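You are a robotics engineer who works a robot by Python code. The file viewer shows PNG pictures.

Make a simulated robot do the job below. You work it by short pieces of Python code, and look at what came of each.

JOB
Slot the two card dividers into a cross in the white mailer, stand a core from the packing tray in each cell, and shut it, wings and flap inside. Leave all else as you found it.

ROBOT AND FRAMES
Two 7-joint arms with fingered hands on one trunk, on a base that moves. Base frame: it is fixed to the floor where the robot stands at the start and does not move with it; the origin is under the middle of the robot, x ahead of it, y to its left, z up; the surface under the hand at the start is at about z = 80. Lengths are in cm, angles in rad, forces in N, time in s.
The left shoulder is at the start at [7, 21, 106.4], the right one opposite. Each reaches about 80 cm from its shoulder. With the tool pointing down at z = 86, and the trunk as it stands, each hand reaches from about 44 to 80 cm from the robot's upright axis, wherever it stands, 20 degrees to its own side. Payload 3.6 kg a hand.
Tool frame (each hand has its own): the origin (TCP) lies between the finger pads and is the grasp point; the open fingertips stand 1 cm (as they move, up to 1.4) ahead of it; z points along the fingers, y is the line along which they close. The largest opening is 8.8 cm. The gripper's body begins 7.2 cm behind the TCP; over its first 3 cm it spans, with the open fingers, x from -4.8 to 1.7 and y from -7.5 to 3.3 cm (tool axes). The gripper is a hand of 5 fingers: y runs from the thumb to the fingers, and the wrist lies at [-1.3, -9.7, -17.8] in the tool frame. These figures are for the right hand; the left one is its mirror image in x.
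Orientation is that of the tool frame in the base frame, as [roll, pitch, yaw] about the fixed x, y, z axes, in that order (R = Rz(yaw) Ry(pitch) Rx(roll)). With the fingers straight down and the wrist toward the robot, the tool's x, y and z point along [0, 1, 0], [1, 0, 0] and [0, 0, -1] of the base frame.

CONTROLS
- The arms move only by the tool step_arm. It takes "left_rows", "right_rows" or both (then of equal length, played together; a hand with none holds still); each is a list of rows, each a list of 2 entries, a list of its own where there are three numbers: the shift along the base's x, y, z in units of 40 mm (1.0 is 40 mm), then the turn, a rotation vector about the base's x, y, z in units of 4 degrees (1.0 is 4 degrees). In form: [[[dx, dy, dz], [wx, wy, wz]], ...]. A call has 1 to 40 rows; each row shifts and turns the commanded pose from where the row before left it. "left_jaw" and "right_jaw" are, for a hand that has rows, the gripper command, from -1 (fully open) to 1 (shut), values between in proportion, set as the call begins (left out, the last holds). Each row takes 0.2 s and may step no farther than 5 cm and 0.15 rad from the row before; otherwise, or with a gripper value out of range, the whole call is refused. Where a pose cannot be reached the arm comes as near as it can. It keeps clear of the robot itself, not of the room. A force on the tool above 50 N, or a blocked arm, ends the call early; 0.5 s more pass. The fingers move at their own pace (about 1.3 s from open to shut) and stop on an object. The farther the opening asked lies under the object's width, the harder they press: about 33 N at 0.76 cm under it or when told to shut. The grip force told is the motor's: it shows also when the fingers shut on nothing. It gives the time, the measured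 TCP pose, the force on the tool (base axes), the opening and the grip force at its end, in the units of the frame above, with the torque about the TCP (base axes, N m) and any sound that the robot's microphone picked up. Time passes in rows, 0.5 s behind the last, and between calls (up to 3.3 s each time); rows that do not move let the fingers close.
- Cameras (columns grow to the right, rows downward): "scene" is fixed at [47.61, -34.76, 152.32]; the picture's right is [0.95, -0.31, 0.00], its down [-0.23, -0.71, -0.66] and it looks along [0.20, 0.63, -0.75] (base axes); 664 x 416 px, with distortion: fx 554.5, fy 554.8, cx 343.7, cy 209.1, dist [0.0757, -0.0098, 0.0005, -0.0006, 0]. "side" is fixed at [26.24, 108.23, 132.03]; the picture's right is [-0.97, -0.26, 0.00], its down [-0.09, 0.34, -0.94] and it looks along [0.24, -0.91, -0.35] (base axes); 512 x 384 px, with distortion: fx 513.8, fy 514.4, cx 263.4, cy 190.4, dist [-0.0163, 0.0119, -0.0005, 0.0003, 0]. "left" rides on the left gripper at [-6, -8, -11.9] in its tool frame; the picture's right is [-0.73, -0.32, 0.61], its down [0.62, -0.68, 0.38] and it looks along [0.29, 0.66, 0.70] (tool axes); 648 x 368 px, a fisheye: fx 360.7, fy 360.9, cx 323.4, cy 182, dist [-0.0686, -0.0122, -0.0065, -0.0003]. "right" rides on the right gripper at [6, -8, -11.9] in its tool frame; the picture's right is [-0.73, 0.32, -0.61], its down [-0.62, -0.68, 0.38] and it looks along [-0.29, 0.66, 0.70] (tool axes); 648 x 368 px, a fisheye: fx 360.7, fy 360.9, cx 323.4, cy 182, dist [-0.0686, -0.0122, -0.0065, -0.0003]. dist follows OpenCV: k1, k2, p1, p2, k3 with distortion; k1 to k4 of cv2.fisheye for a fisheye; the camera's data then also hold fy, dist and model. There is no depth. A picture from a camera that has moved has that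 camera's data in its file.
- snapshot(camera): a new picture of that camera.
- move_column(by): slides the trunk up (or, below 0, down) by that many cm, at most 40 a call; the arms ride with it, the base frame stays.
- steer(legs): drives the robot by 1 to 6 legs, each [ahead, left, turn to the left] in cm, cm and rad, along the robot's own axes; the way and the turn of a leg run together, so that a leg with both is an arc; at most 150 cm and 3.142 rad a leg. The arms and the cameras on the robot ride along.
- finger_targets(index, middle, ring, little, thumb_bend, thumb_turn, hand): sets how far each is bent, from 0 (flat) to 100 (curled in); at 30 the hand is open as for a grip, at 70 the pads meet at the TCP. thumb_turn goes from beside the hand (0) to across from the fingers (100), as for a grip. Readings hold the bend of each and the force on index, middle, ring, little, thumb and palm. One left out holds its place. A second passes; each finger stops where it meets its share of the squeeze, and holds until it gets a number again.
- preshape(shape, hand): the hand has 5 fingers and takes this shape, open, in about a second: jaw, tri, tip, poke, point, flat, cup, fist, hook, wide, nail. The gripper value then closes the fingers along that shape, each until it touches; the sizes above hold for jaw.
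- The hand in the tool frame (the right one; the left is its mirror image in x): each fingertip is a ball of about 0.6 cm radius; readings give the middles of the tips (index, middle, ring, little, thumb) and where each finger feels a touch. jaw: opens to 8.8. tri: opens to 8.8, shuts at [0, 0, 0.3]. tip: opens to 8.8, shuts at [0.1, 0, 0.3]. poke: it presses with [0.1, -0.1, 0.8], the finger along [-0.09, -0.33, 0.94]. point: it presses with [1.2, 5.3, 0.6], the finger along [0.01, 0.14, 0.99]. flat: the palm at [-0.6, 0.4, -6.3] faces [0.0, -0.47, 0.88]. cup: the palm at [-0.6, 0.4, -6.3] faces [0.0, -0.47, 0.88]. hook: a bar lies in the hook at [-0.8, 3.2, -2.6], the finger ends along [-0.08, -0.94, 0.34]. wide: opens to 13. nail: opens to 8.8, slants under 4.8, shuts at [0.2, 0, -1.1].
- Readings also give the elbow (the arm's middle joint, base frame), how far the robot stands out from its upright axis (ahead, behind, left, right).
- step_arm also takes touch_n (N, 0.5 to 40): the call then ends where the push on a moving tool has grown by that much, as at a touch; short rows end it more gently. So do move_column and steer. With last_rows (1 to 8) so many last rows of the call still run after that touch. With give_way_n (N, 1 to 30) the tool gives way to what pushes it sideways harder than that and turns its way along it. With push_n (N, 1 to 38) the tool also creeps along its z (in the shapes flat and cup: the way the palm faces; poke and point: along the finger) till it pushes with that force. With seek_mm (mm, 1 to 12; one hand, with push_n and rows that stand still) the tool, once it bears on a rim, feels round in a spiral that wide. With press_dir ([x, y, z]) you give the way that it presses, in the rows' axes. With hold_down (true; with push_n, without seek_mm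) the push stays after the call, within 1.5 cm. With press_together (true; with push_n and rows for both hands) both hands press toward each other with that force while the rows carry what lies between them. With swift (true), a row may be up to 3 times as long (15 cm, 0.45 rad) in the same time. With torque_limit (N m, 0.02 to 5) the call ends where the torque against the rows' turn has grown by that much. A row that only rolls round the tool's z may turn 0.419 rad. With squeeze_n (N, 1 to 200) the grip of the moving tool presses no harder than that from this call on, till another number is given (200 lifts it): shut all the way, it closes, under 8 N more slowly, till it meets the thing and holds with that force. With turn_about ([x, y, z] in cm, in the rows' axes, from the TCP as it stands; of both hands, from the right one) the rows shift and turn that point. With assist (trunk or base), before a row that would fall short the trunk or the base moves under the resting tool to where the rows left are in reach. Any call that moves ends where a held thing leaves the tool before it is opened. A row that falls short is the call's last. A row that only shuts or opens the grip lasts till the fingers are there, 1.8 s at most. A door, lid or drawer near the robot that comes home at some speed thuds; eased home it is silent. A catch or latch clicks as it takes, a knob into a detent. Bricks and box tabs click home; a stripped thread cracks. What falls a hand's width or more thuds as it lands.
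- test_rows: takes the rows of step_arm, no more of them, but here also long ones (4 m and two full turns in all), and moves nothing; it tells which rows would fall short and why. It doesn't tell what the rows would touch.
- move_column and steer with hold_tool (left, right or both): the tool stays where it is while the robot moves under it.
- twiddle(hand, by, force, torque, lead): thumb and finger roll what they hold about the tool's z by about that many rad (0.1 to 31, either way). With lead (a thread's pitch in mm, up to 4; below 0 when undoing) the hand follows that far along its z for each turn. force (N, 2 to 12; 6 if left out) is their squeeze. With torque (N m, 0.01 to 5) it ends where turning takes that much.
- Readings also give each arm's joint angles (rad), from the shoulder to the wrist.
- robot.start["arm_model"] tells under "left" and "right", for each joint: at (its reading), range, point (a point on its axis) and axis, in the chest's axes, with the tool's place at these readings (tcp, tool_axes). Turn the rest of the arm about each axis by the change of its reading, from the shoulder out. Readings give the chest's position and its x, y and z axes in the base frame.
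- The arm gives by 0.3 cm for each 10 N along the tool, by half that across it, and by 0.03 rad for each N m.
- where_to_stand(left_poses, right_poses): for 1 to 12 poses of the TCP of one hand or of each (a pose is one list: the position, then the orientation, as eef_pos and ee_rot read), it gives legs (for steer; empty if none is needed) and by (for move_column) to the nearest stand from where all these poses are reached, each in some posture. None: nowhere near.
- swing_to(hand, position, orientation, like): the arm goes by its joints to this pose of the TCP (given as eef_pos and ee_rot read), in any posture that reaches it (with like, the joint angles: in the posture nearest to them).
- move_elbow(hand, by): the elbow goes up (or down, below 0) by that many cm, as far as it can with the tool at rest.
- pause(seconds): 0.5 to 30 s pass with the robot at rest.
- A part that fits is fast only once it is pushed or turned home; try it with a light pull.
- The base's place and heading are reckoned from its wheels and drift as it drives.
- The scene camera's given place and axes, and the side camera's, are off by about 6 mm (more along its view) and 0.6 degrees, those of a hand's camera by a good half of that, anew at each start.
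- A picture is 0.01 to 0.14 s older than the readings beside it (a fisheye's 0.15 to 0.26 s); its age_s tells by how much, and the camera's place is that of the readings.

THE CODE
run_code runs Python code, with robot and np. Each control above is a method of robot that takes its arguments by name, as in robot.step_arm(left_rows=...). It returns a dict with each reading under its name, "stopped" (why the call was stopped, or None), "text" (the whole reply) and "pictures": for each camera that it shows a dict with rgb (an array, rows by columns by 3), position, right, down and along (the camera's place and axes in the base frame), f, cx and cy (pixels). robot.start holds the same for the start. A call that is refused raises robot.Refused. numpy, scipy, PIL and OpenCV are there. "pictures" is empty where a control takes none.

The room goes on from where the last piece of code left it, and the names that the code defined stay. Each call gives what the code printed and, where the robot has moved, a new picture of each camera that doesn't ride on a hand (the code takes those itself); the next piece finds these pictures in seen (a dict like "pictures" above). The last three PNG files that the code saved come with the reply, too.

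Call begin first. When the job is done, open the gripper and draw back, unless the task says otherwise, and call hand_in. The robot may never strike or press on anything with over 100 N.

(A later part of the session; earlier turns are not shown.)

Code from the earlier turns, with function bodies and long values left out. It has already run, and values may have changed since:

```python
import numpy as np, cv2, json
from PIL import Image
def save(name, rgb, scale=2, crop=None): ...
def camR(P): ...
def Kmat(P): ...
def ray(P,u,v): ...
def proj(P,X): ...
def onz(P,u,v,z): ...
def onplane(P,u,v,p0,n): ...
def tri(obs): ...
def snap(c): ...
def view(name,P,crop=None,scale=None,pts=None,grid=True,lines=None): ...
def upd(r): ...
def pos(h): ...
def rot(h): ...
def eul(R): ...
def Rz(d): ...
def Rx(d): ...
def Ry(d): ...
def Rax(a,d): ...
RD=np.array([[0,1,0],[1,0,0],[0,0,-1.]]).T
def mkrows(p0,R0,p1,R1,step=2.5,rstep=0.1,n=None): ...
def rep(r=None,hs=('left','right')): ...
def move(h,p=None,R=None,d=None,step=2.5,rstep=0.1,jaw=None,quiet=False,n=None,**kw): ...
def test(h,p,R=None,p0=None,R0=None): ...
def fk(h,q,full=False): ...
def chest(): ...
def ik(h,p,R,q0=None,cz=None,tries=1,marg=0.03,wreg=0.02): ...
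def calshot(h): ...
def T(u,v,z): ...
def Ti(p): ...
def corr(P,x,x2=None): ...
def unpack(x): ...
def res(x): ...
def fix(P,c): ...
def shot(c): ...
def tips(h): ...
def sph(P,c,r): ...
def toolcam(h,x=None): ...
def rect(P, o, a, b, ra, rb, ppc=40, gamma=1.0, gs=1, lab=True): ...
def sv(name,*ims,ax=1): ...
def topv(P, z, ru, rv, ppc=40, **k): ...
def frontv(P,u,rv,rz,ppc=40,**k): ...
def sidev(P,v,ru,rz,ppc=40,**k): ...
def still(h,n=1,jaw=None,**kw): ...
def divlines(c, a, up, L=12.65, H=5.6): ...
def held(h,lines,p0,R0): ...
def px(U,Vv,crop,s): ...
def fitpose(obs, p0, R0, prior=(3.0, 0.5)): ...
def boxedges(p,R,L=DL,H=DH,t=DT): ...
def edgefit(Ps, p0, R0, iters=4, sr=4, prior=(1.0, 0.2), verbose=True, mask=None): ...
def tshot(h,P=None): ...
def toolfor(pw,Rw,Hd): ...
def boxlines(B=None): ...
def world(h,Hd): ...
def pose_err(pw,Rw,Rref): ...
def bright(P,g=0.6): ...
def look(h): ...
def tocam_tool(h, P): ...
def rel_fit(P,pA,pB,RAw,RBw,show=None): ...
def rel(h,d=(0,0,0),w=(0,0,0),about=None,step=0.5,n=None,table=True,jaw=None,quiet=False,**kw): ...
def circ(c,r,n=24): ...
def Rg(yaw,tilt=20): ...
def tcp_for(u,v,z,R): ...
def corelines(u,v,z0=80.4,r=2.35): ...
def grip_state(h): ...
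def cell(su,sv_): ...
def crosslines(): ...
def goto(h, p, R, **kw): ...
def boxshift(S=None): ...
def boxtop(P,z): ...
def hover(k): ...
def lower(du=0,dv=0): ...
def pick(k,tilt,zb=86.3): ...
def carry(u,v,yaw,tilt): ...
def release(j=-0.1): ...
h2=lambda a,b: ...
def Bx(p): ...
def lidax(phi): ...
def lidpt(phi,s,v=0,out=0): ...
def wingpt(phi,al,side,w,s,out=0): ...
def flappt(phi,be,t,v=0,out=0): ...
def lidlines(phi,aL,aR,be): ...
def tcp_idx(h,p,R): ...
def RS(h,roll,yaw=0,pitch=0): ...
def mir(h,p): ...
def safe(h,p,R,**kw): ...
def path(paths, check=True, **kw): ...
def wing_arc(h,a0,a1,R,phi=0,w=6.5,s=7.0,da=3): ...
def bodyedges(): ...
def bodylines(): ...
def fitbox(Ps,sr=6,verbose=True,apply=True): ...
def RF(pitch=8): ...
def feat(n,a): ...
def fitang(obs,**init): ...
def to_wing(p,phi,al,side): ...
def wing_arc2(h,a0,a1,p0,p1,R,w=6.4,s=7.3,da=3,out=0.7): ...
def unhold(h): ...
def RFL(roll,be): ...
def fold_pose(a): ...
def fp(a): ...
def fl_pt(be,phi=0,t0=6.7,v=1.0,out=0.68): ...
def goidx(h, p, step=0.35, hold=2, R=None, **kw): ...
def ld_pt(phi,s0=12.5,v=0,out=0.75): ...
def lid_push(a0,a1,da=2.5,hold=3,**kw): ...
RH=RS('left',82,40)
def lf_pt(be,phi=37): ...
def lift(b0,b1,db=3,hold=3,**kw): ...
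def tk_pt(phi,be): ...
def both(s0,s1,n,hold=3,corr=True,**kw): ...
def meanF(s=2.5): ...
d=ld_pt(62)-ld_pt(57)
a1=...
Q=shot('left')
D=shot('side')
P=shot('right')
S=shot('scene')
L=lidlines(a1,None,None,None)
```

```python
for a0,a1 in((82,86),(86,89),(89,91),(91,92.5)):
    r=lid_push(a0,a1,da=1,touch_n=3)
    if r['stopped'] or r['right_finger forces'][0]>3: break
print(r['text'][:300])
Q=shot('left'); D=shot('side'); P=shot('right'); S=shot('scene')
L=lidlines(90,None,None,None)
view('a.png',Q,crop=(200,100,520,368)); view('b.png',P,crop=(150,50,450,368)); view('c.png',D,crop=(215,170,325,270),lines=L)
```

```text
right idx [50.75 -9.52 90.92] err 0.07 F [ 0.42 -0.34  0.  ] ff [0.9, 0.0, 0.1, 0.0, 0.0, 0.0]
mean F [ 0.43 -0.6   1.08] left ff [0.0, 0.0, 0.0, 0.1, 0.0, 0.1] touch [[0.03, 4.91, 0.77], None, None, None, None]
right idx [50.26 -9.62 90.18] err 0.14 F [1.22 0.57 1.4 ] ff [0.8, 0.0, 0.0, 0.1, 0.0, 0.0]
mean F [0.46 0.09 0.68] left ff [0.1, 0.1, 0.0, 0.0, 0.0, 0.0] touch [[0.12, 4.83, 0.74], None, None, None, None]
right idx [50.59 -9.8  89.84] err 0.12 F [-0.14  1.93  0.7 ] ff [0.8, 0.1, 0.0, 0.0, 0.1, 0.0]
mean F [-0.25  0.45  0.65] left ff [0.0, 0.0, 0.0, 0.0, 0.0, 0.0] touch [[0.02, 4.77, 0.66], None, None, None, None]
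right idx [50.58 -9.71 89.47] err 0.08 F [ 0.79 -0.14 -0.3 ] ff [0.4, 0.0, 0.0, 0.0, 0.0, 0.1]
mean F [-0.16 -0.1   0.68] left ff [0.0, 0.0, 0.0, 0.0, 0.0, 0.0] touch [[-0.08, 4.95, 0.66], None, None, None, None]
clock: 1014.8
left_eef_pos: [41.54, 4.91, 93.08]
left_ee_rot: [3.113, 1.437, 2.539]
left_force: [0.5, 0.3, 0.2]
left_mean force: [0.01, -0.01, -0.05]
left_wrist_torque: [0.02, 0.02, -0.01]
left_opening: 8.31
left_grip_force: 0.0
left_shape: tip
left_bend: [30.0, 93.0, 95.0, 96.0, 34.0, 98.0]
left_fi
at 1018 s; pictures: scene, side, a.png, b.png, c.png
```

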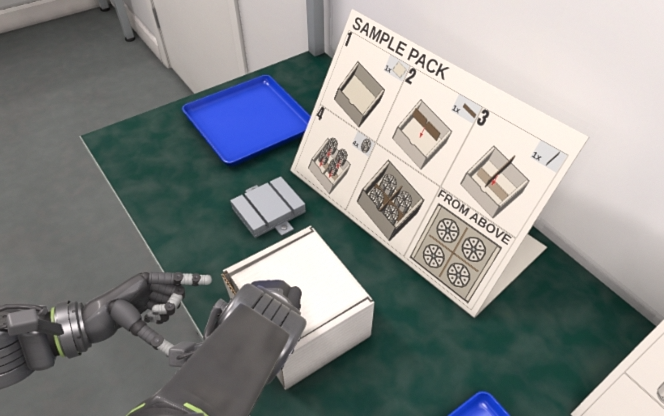

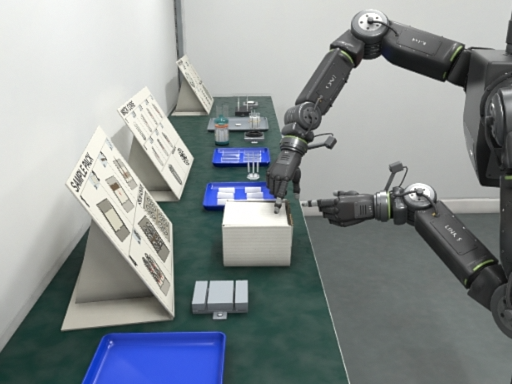

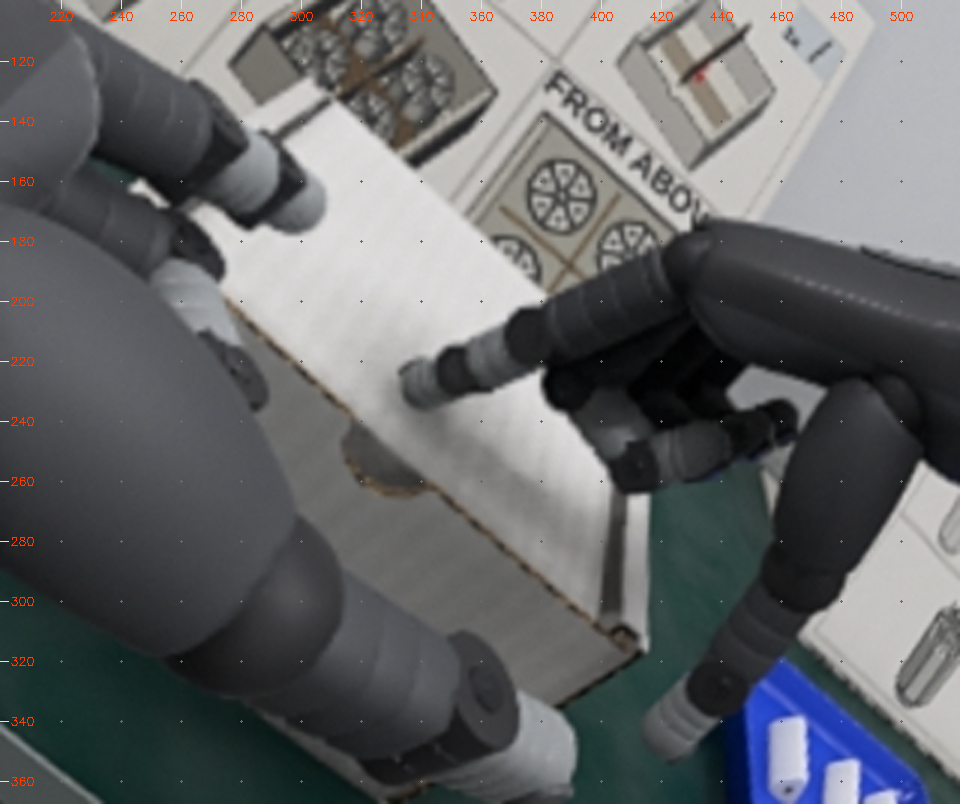

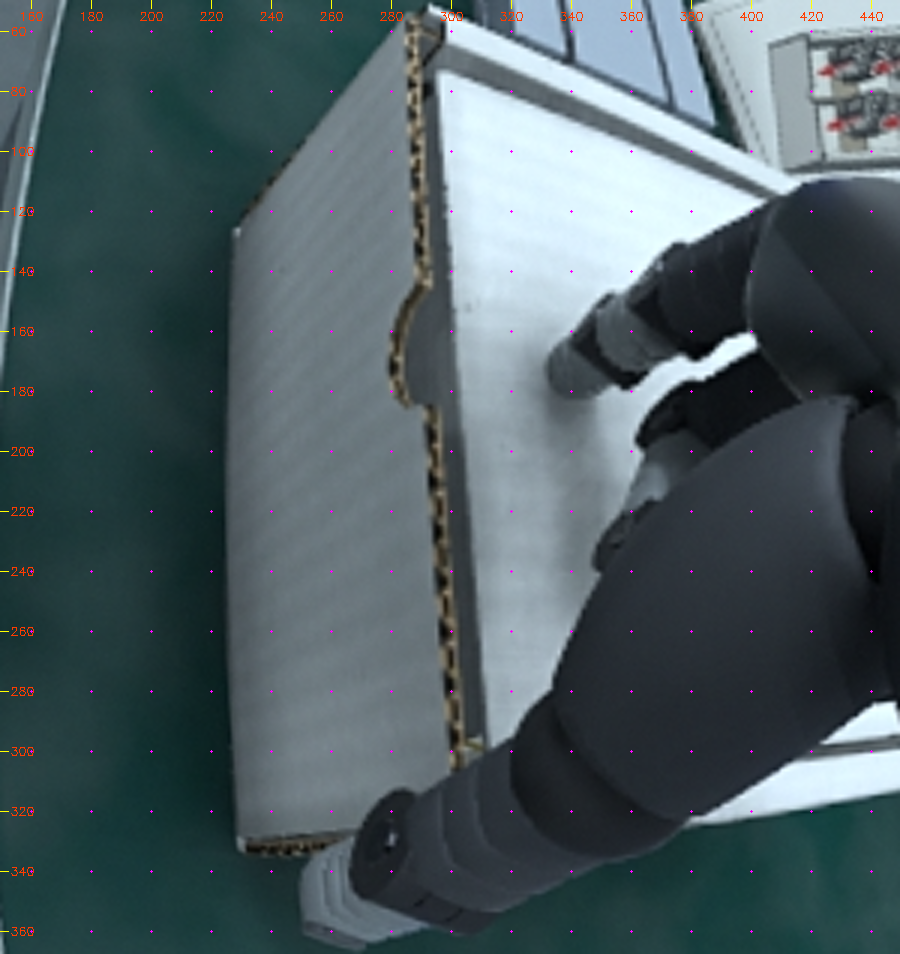

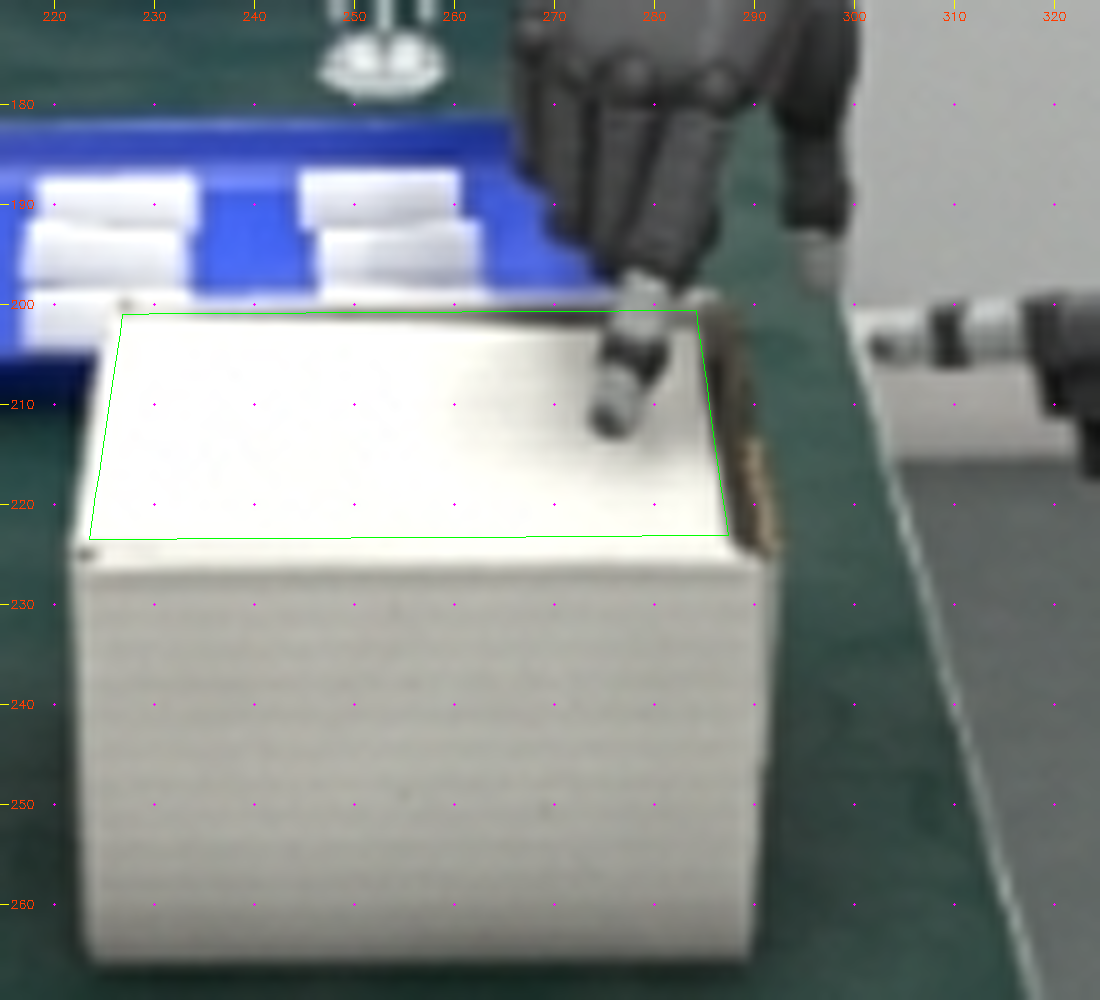

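```python
for k in range(6):
    rel('right',(0,0,-0.15),n=2,quiet=True); r=still('right',3)
    print(Ti(tips('right')[0]),r['right_finger forces'][0],Ti(r['right_mean force']),[r[k] for k in r if 'sound' in k])
    if r['right_finger forces'][0]>1.9 or r['right_mean force'][2]>2: break
for k in range(3): meanF(8)
for k in range(8):
    rel('right',(0,0,0.35),n=3,quiet=True); r=still('right',3)
    print(Ti(tips('right')[0]),r['right_finger forces'][0],Ti(r['right_mean force']))
rel('right',(0,0,3),step=1,quiet=True)
upd(robot.pause(seconds=3))
Q=shot('left'); D=shot('side'); P=shot('right'); S=shot('scene')
L=lidlines(90,None,None,None)
view('a.png',Q,crop=(200,100,520,368)); view('b.png',P,crop=(150,50,450,368)); view('c.png',D,crop=(215,170,325,270),lines=L)
```

```text
[ 50.02 -10.33  89.04] 0.8 [0.36 0.13 0.8 ] []
[50.43 -9.5  89.3 ] 0.2 [ 0.54 -0.36  0.26] []
[50.24 -9.94 89.  ] 5.0 [0.44 1.15 2.91] []
  mean L [ 0.1  -0.02 -0.05] R [1.09 1.54 4.72] ff 0.0 4.8
  mean L [-0.06  0.01 -0.06] R [1.04 1.6  4.75] ff 0.1 4.7
  mean L [ 0.03  0.04 -0.01] R [1.04 1.54 4.7 ] ff 0.0 4.6
[50.71 -9.44 89.22] 0.2 [-0.28 -0.17  0.99]
[50.42 -9.78 89.61] 0.3 [-0.21  0.33  0.23]
[50.58 -9.66 89.95] 0.0 [-0.18  0.07 -0.03]
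[50.52 -9.62 90.16] 0.0 [-0.07  0.17 -0.16]
[50.46 -9.58 90.65] 0.0 [0.08 0.52 0.27]
[50.46 -9.57 91.05] 0.0 [ 0.08 -0.05 -0.47]
[50.53 -9.55 91.23] 0.1 [-0.16  0.08  0.19]
[50.47 -9.52 91.7 ] 0.0 [-0.02 -0.13  0.06]
at 1081 s; pictures: scene, side, a.png, b.png, c.png
```

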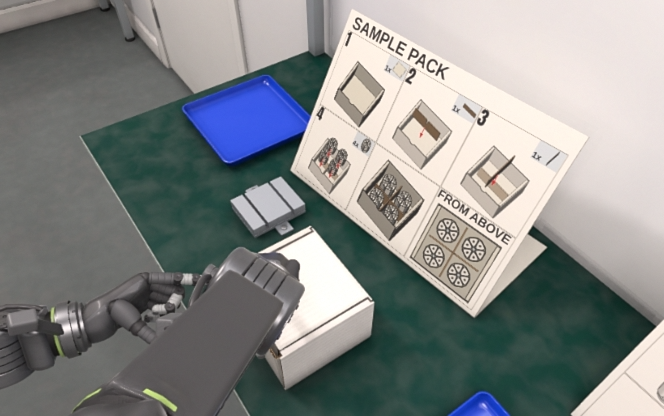

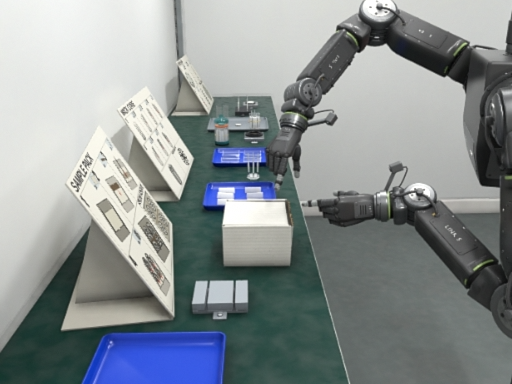

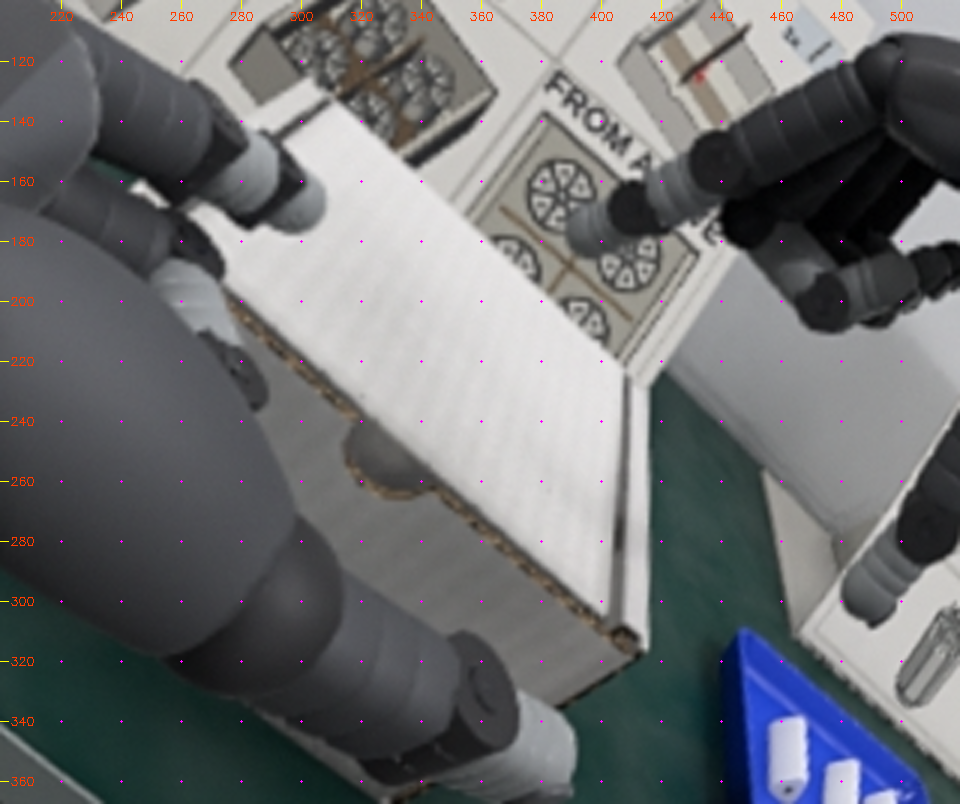

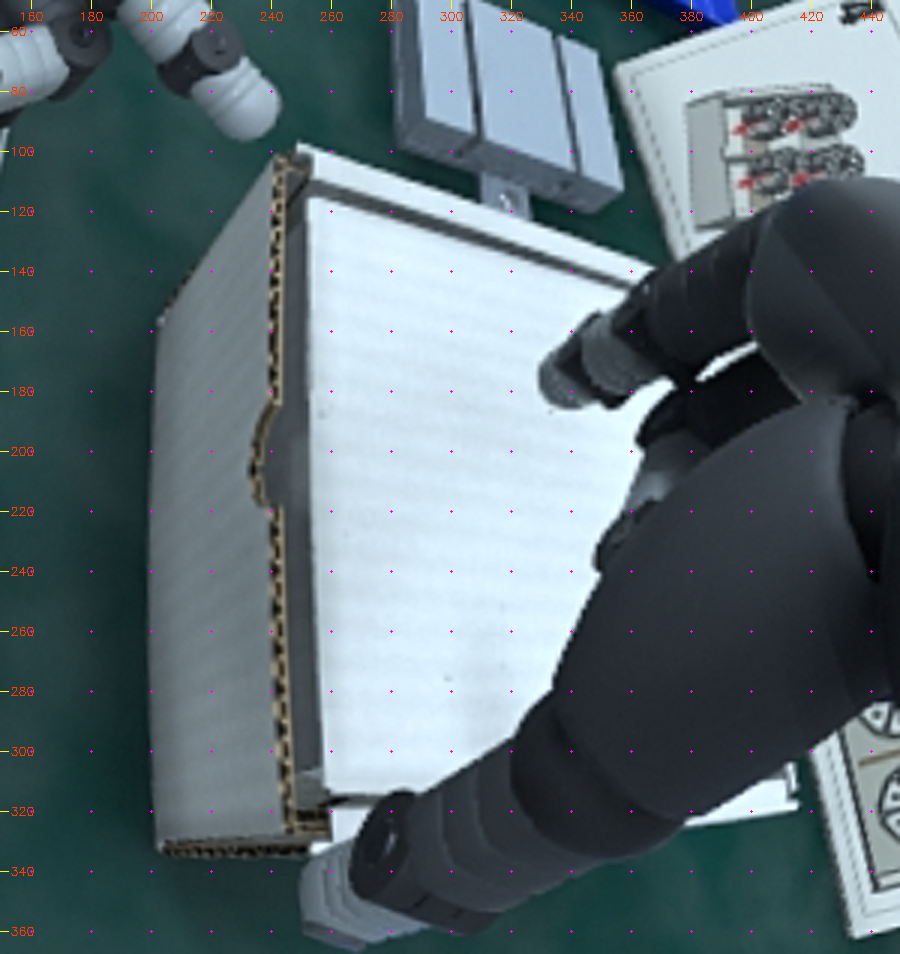

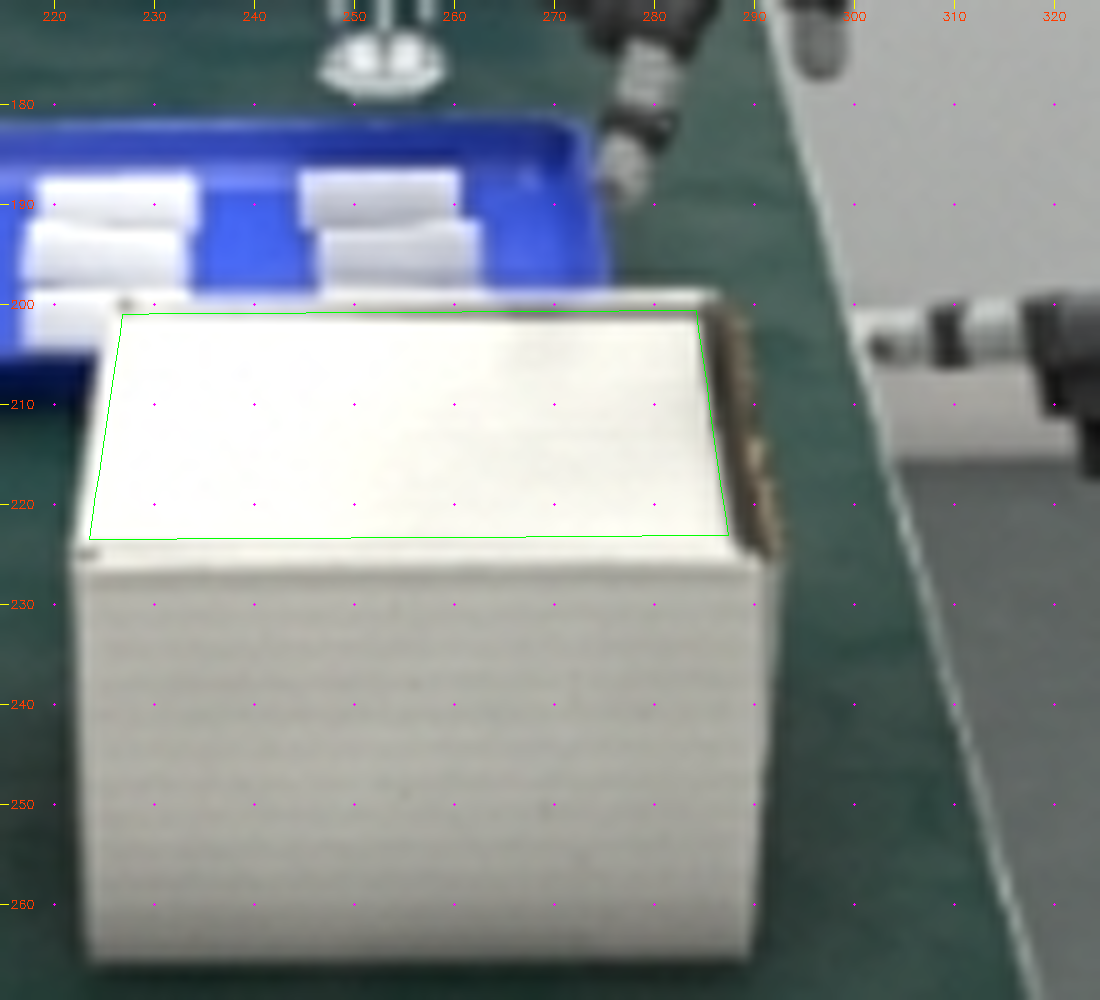

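```python
D_a=D
rel('right',(0,-2,5),step=1.5,quiet=True)
safe('right',np.array([47,-22,103.]),Rz(45)@RD,step=2)
safe('left',T(45,6,98),RS('left',65,20),step=1.5)
safe('left',T(50,18,102),RS('left',35,-10,-10),step=1.5)
for h in('left','right'):
    upd(robot.preshape(shape='jaw',hand=h)); still(h,1,-1)
upd(robot.pause(seconds=30)); rep()
D=shot('side'); S=shot('scene')
fitbox([S,D],apply=False)
s0=robot.start['pictures']
Image.fromarray(np.vstack([s0['scene']['rgb'],S['rgb']])).resize((996,1248),Image.BICUBIC).save('a.png')
view('b.png',S,crop=(210,210,390,400))
A=np.hstack([x['rgb'][180:275,210:305] for x in (D_a,D)]); Image.fromarray(cv2.resize(A,None,fx=7,fy=7,interpolation=cv2.INTER_CUBIC)).save('c.png')
```

```text
right hand would fall short: row 6 (row 6: joint 3, 7 at its end (1 is at the shoulder); short by 1.1 cm and 0.035 rad; another posture of the arm reaches the last pose; with assist the robot looks for a place from which the rows are in reach)
right fingertips at the last pose, as now bent (base frame): [[50.2, -18.7, 102.4], [47.2, -22.8, 106.7], [48.0, -24.0, 107.4], [48.6, -24.7, 107.9], [43.4, -25.6, 102.7]]
Traceback (most recent call last):
  File "code120", line 3, in <module>
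    safe('right',np.array([47,-22,103.]),Rz(45)@RD,step=2)
    ~~~~^^^^^^^^^^^^^^^^^^^^^^^^^^^^^^^^^^^^^^^^^^^^^^^^^^
  File "code68", line 6, in safe
    if not t.startswith('every row'): print(t); raise RuntimeError('not in reach')
                                                ^^^^^^^^^^^^^^^^^^^^^^^^^^^^^^^^^^
RuntimeError: not in reach
at 1085 s; pictures: scene, side
```

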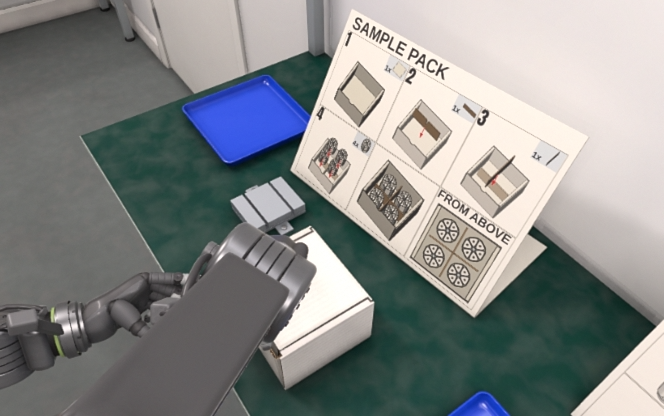

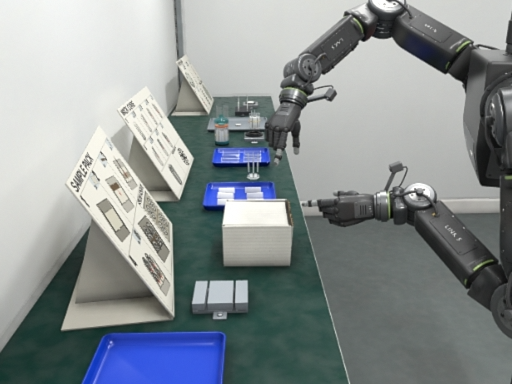

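```python
safe('right',np.array([50,-22,102.]),Rz(70)@RD,step=2)
safe('left',T(45,6,98),RS('left',65,20),step=1.5)
safe('left',T(50,18,102),RS('left',35,-10,-10),step=1.5)
for h in('left','right'):
    upd(robot.preshape(shape='jaw',hand=h)); still(h,1,-1)
upd(robot.pause(seconds=30)); rep()
D=shot('side'); S=shot('scene')
fitbox([S,D],apply=False)
s0=robot.start['pictures']
Image.fromarray(np.vstack([s0['scene']['rgb'],S['rgb']])).resize((996,1248),Image.BICUBIC).save('a.png')
view('b.png',S,crop=(210,210,390,400))
A=np.hstack([x['rgb'][180:275,210:305] for x in (D_a,D)]); Image.fromarray(cv2.resize(A,None,fx=7,fy=7,interpolation=cv2.INTER_CUBIC)).save('c.png')
```

```text
left hand would fall short: row 2, 3, 4 (row 2: joint 4 at its end (1 is at the shoulder); short by 1.7 cm and 0.052 rad; the last pose is in reach with the trunk moved by 10.0 cm; with assist the robot looks for a place from which the rows are in reach)
left fingertips at the last pose, as now bent (base frame): [[45.2, 21.8, 98.0], [38.6, 22.0, 99.2], [37.6, 22.8, 98.2], [37.0, 23.4, 97.6], [37.2, 15.9, 98.1]]
Traceback (most recent call last):
  File "code121", line 2, in <module>
    safe('left',T(45,6,98),RS('left',65,20),step=1.5)
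    ~~~~^^^^^^^^^^^^^^^^^^^^^^^^^^^^^^^^^^^^^^^^^^^^^
  File "code68", line 6, in safe
    if not t.startswith('every row'): print(t); raise RuntimeError('not in reach')
                                                ^^^^^^^^^^^^^^^^^^^^^^^^^^^^^^^^^^
RuntimeError: not in reach
at 1092 s; pictures: scene, side
```

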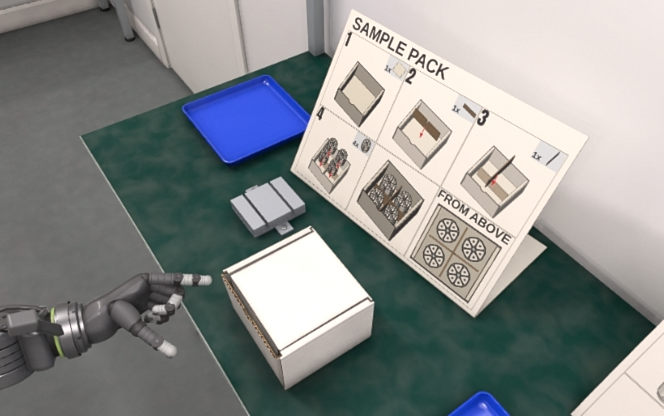

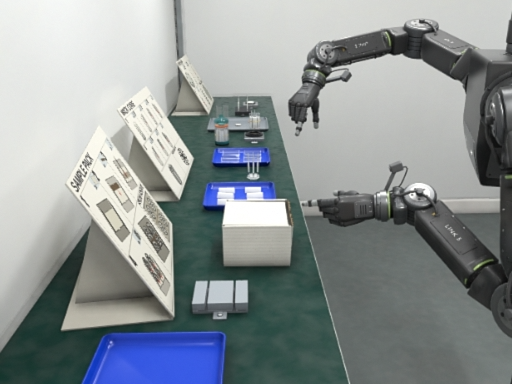

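```python
upd(robot.move_column(by=8))
p=Ti(pos('left')); print(p)
for tg in ((48,4,p[2]),(52,16,p[2])):
    t=test('left',T(*tg),rot('left')); print(t[:200])
    if t.startswith('every row'): safe('left',T(*tg),rot('left'),step=1.5)
for h in('left','right'):
    upd(robot.preshape(shape='jaw',hand=h)); still(h,1,-1)
upd(robot.pause(seconds=30)); rep()
D=shot('side'); S=shot('scene')
fitbox([S,D],apply=False)
s0=robot.start['pictures']
Image.fromarray(np.vstack([s0['scene']['rgb'],S['rgb']])).resize((996,1248),Image.BICUBIC).save('a.png')
Image.fromarray(np.hstack([s0['side']['rgb'],D['rgb']])).resize((1536,576),Image.BICUBIC).save('b.png')
view('c.png',S,crop=(210,210,390,400))
```

```text
[ 41.16  -7.58 100.93]
every row is in reach
left fingertips at the last pose, as now bent (base frame): [[47.5, 22.0, 101.0], [41.2, 19.9, 100.9], [40.2, 20.1, 99.6], [39.7, 20.4, 98.8], [42.1, 13.7, 101.0]]
every row is in reach
left fingertips at the last pose, as now bent (base frame): [[47.9, 34.5, 100.9], [41.5, 32.4, 100.7], [40.6, 32.6, 99.4], [40.0, 32.9, 98.6], [42.4, 26.2, 100.9]]
t 1137.7 stopped: None
  left p [45.02, 30.53, 100.85] rot [3.111, 1.437, 2.537] F [0.8, -0.4, 0.0] open 8.19 gf 0.1 ff [0.0, 0.0, 0.1, 0.1, 0.0, 0.1]
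     q [-0.562, 0.62, 0.138, 2.278, -0.487, -0.422, 2.573] elbow [-3.62, 39.16, 101.7]
  right p [50.01, -21.94, 109.81] rot [-3.139, -0.003, 2.795] F [0.4, -0.3, 0.4] open 8.13 gf 0.1 ff [0.0, 0.0, 0.0, 0.0, 0.0, 0.1]
     q [2.103, 1.047, -2.152, 1.78, -0.902, 0.904, 2.374] elbow [22.85, -46.56, 131.53]
box du,dv,yaw [-0.19 -0.28 -1.1 ] n [69, 56] med res 0.37
at 1139 s; pictures: scene, side, a.png, b.png, c.png
```

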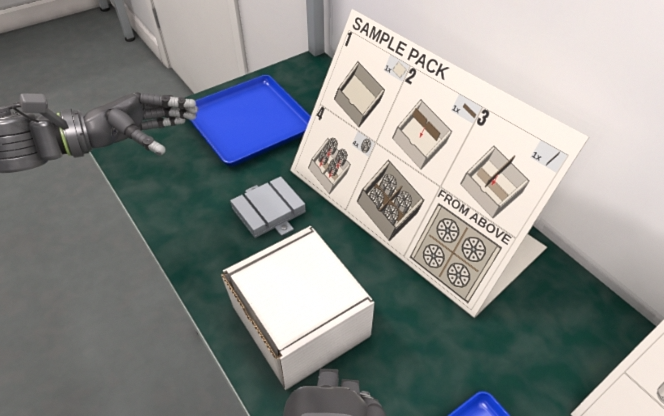

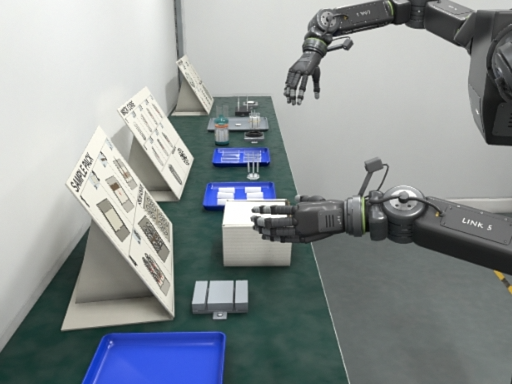

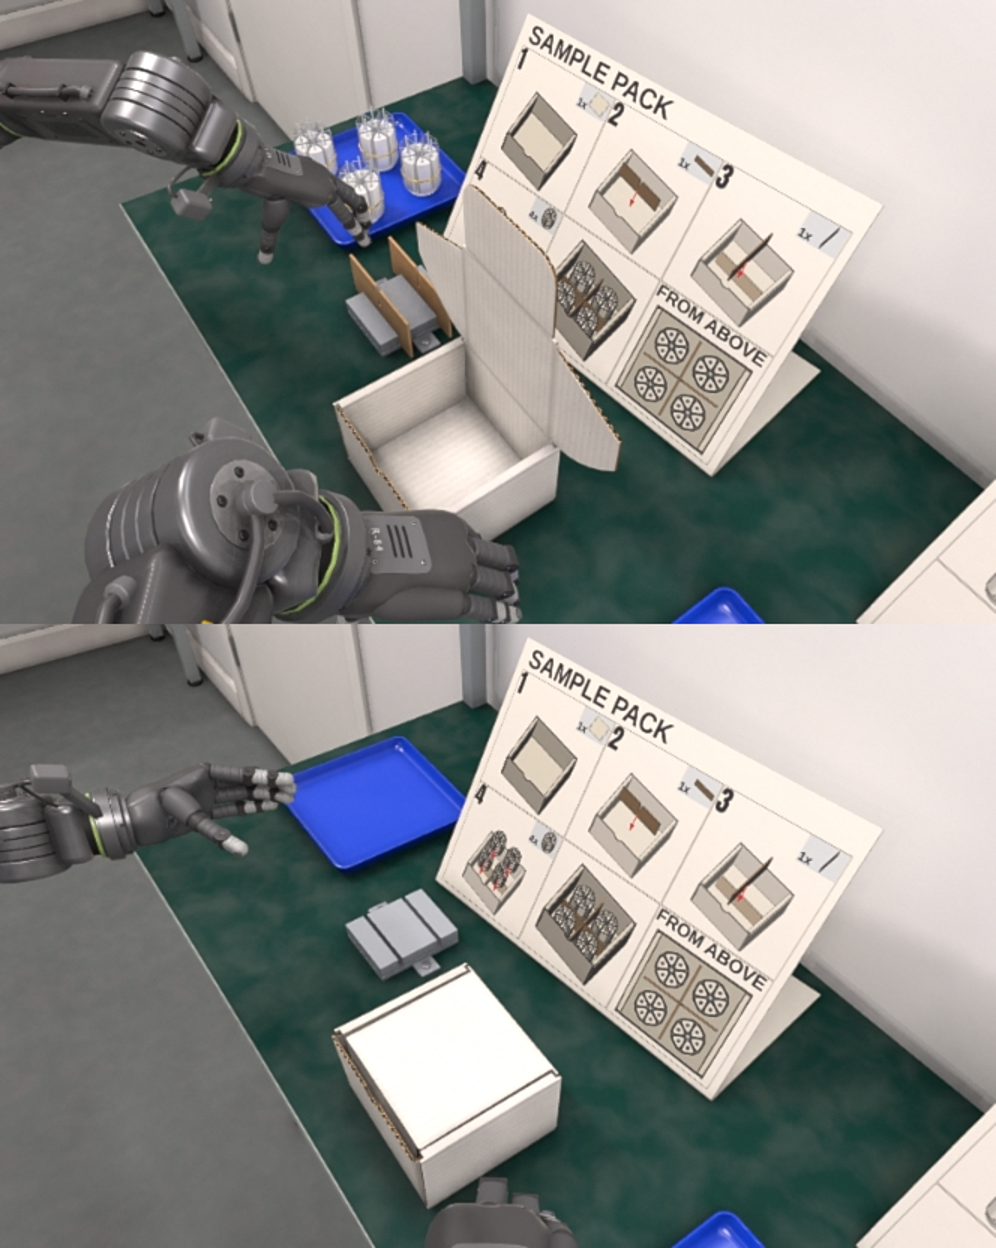

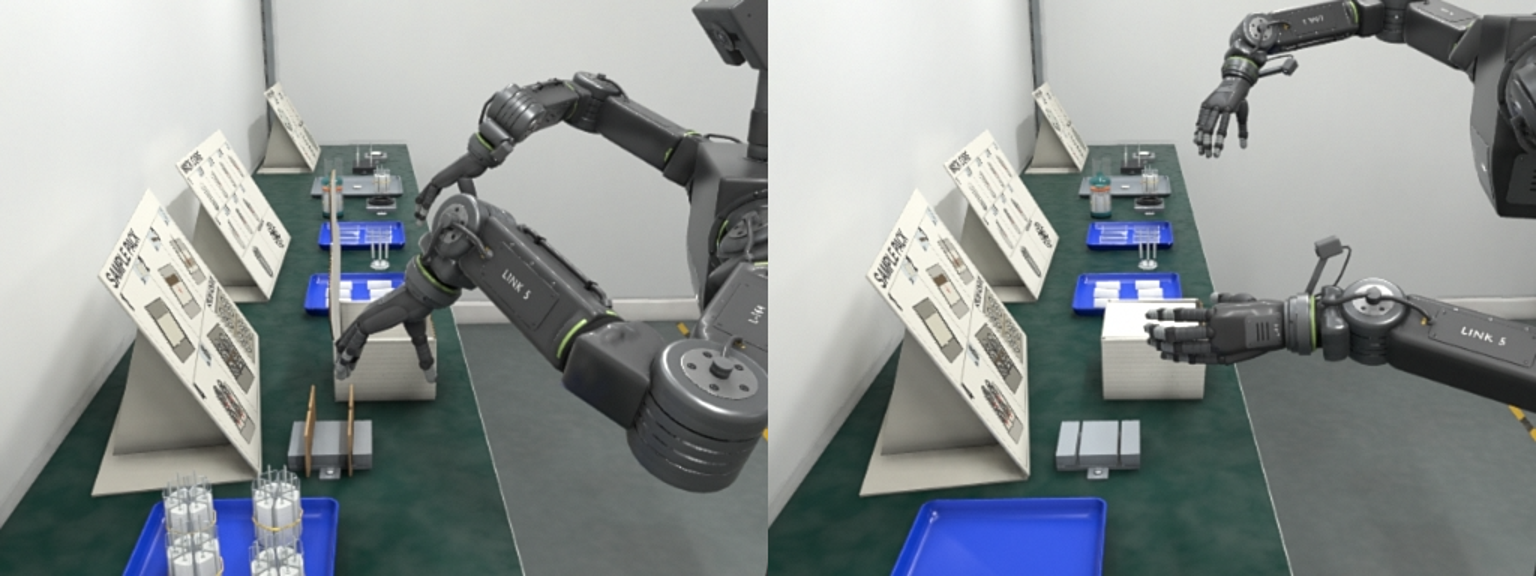

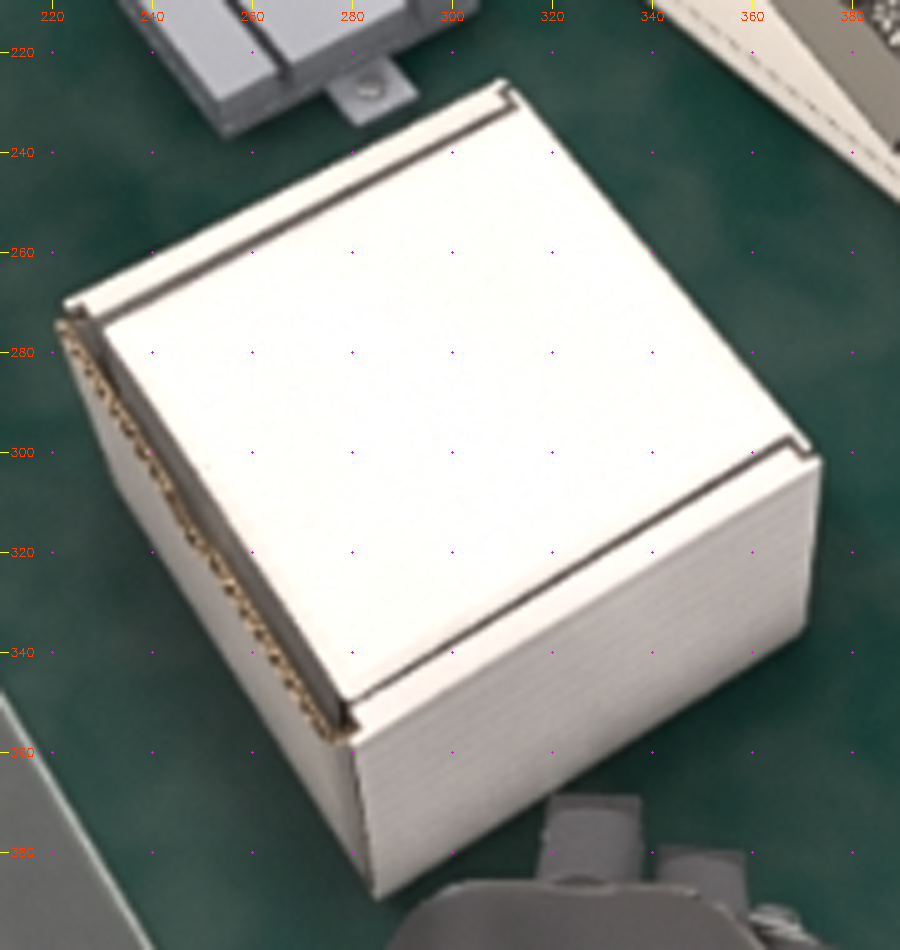

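Request:
hand_in()

```text
Handed in.
```

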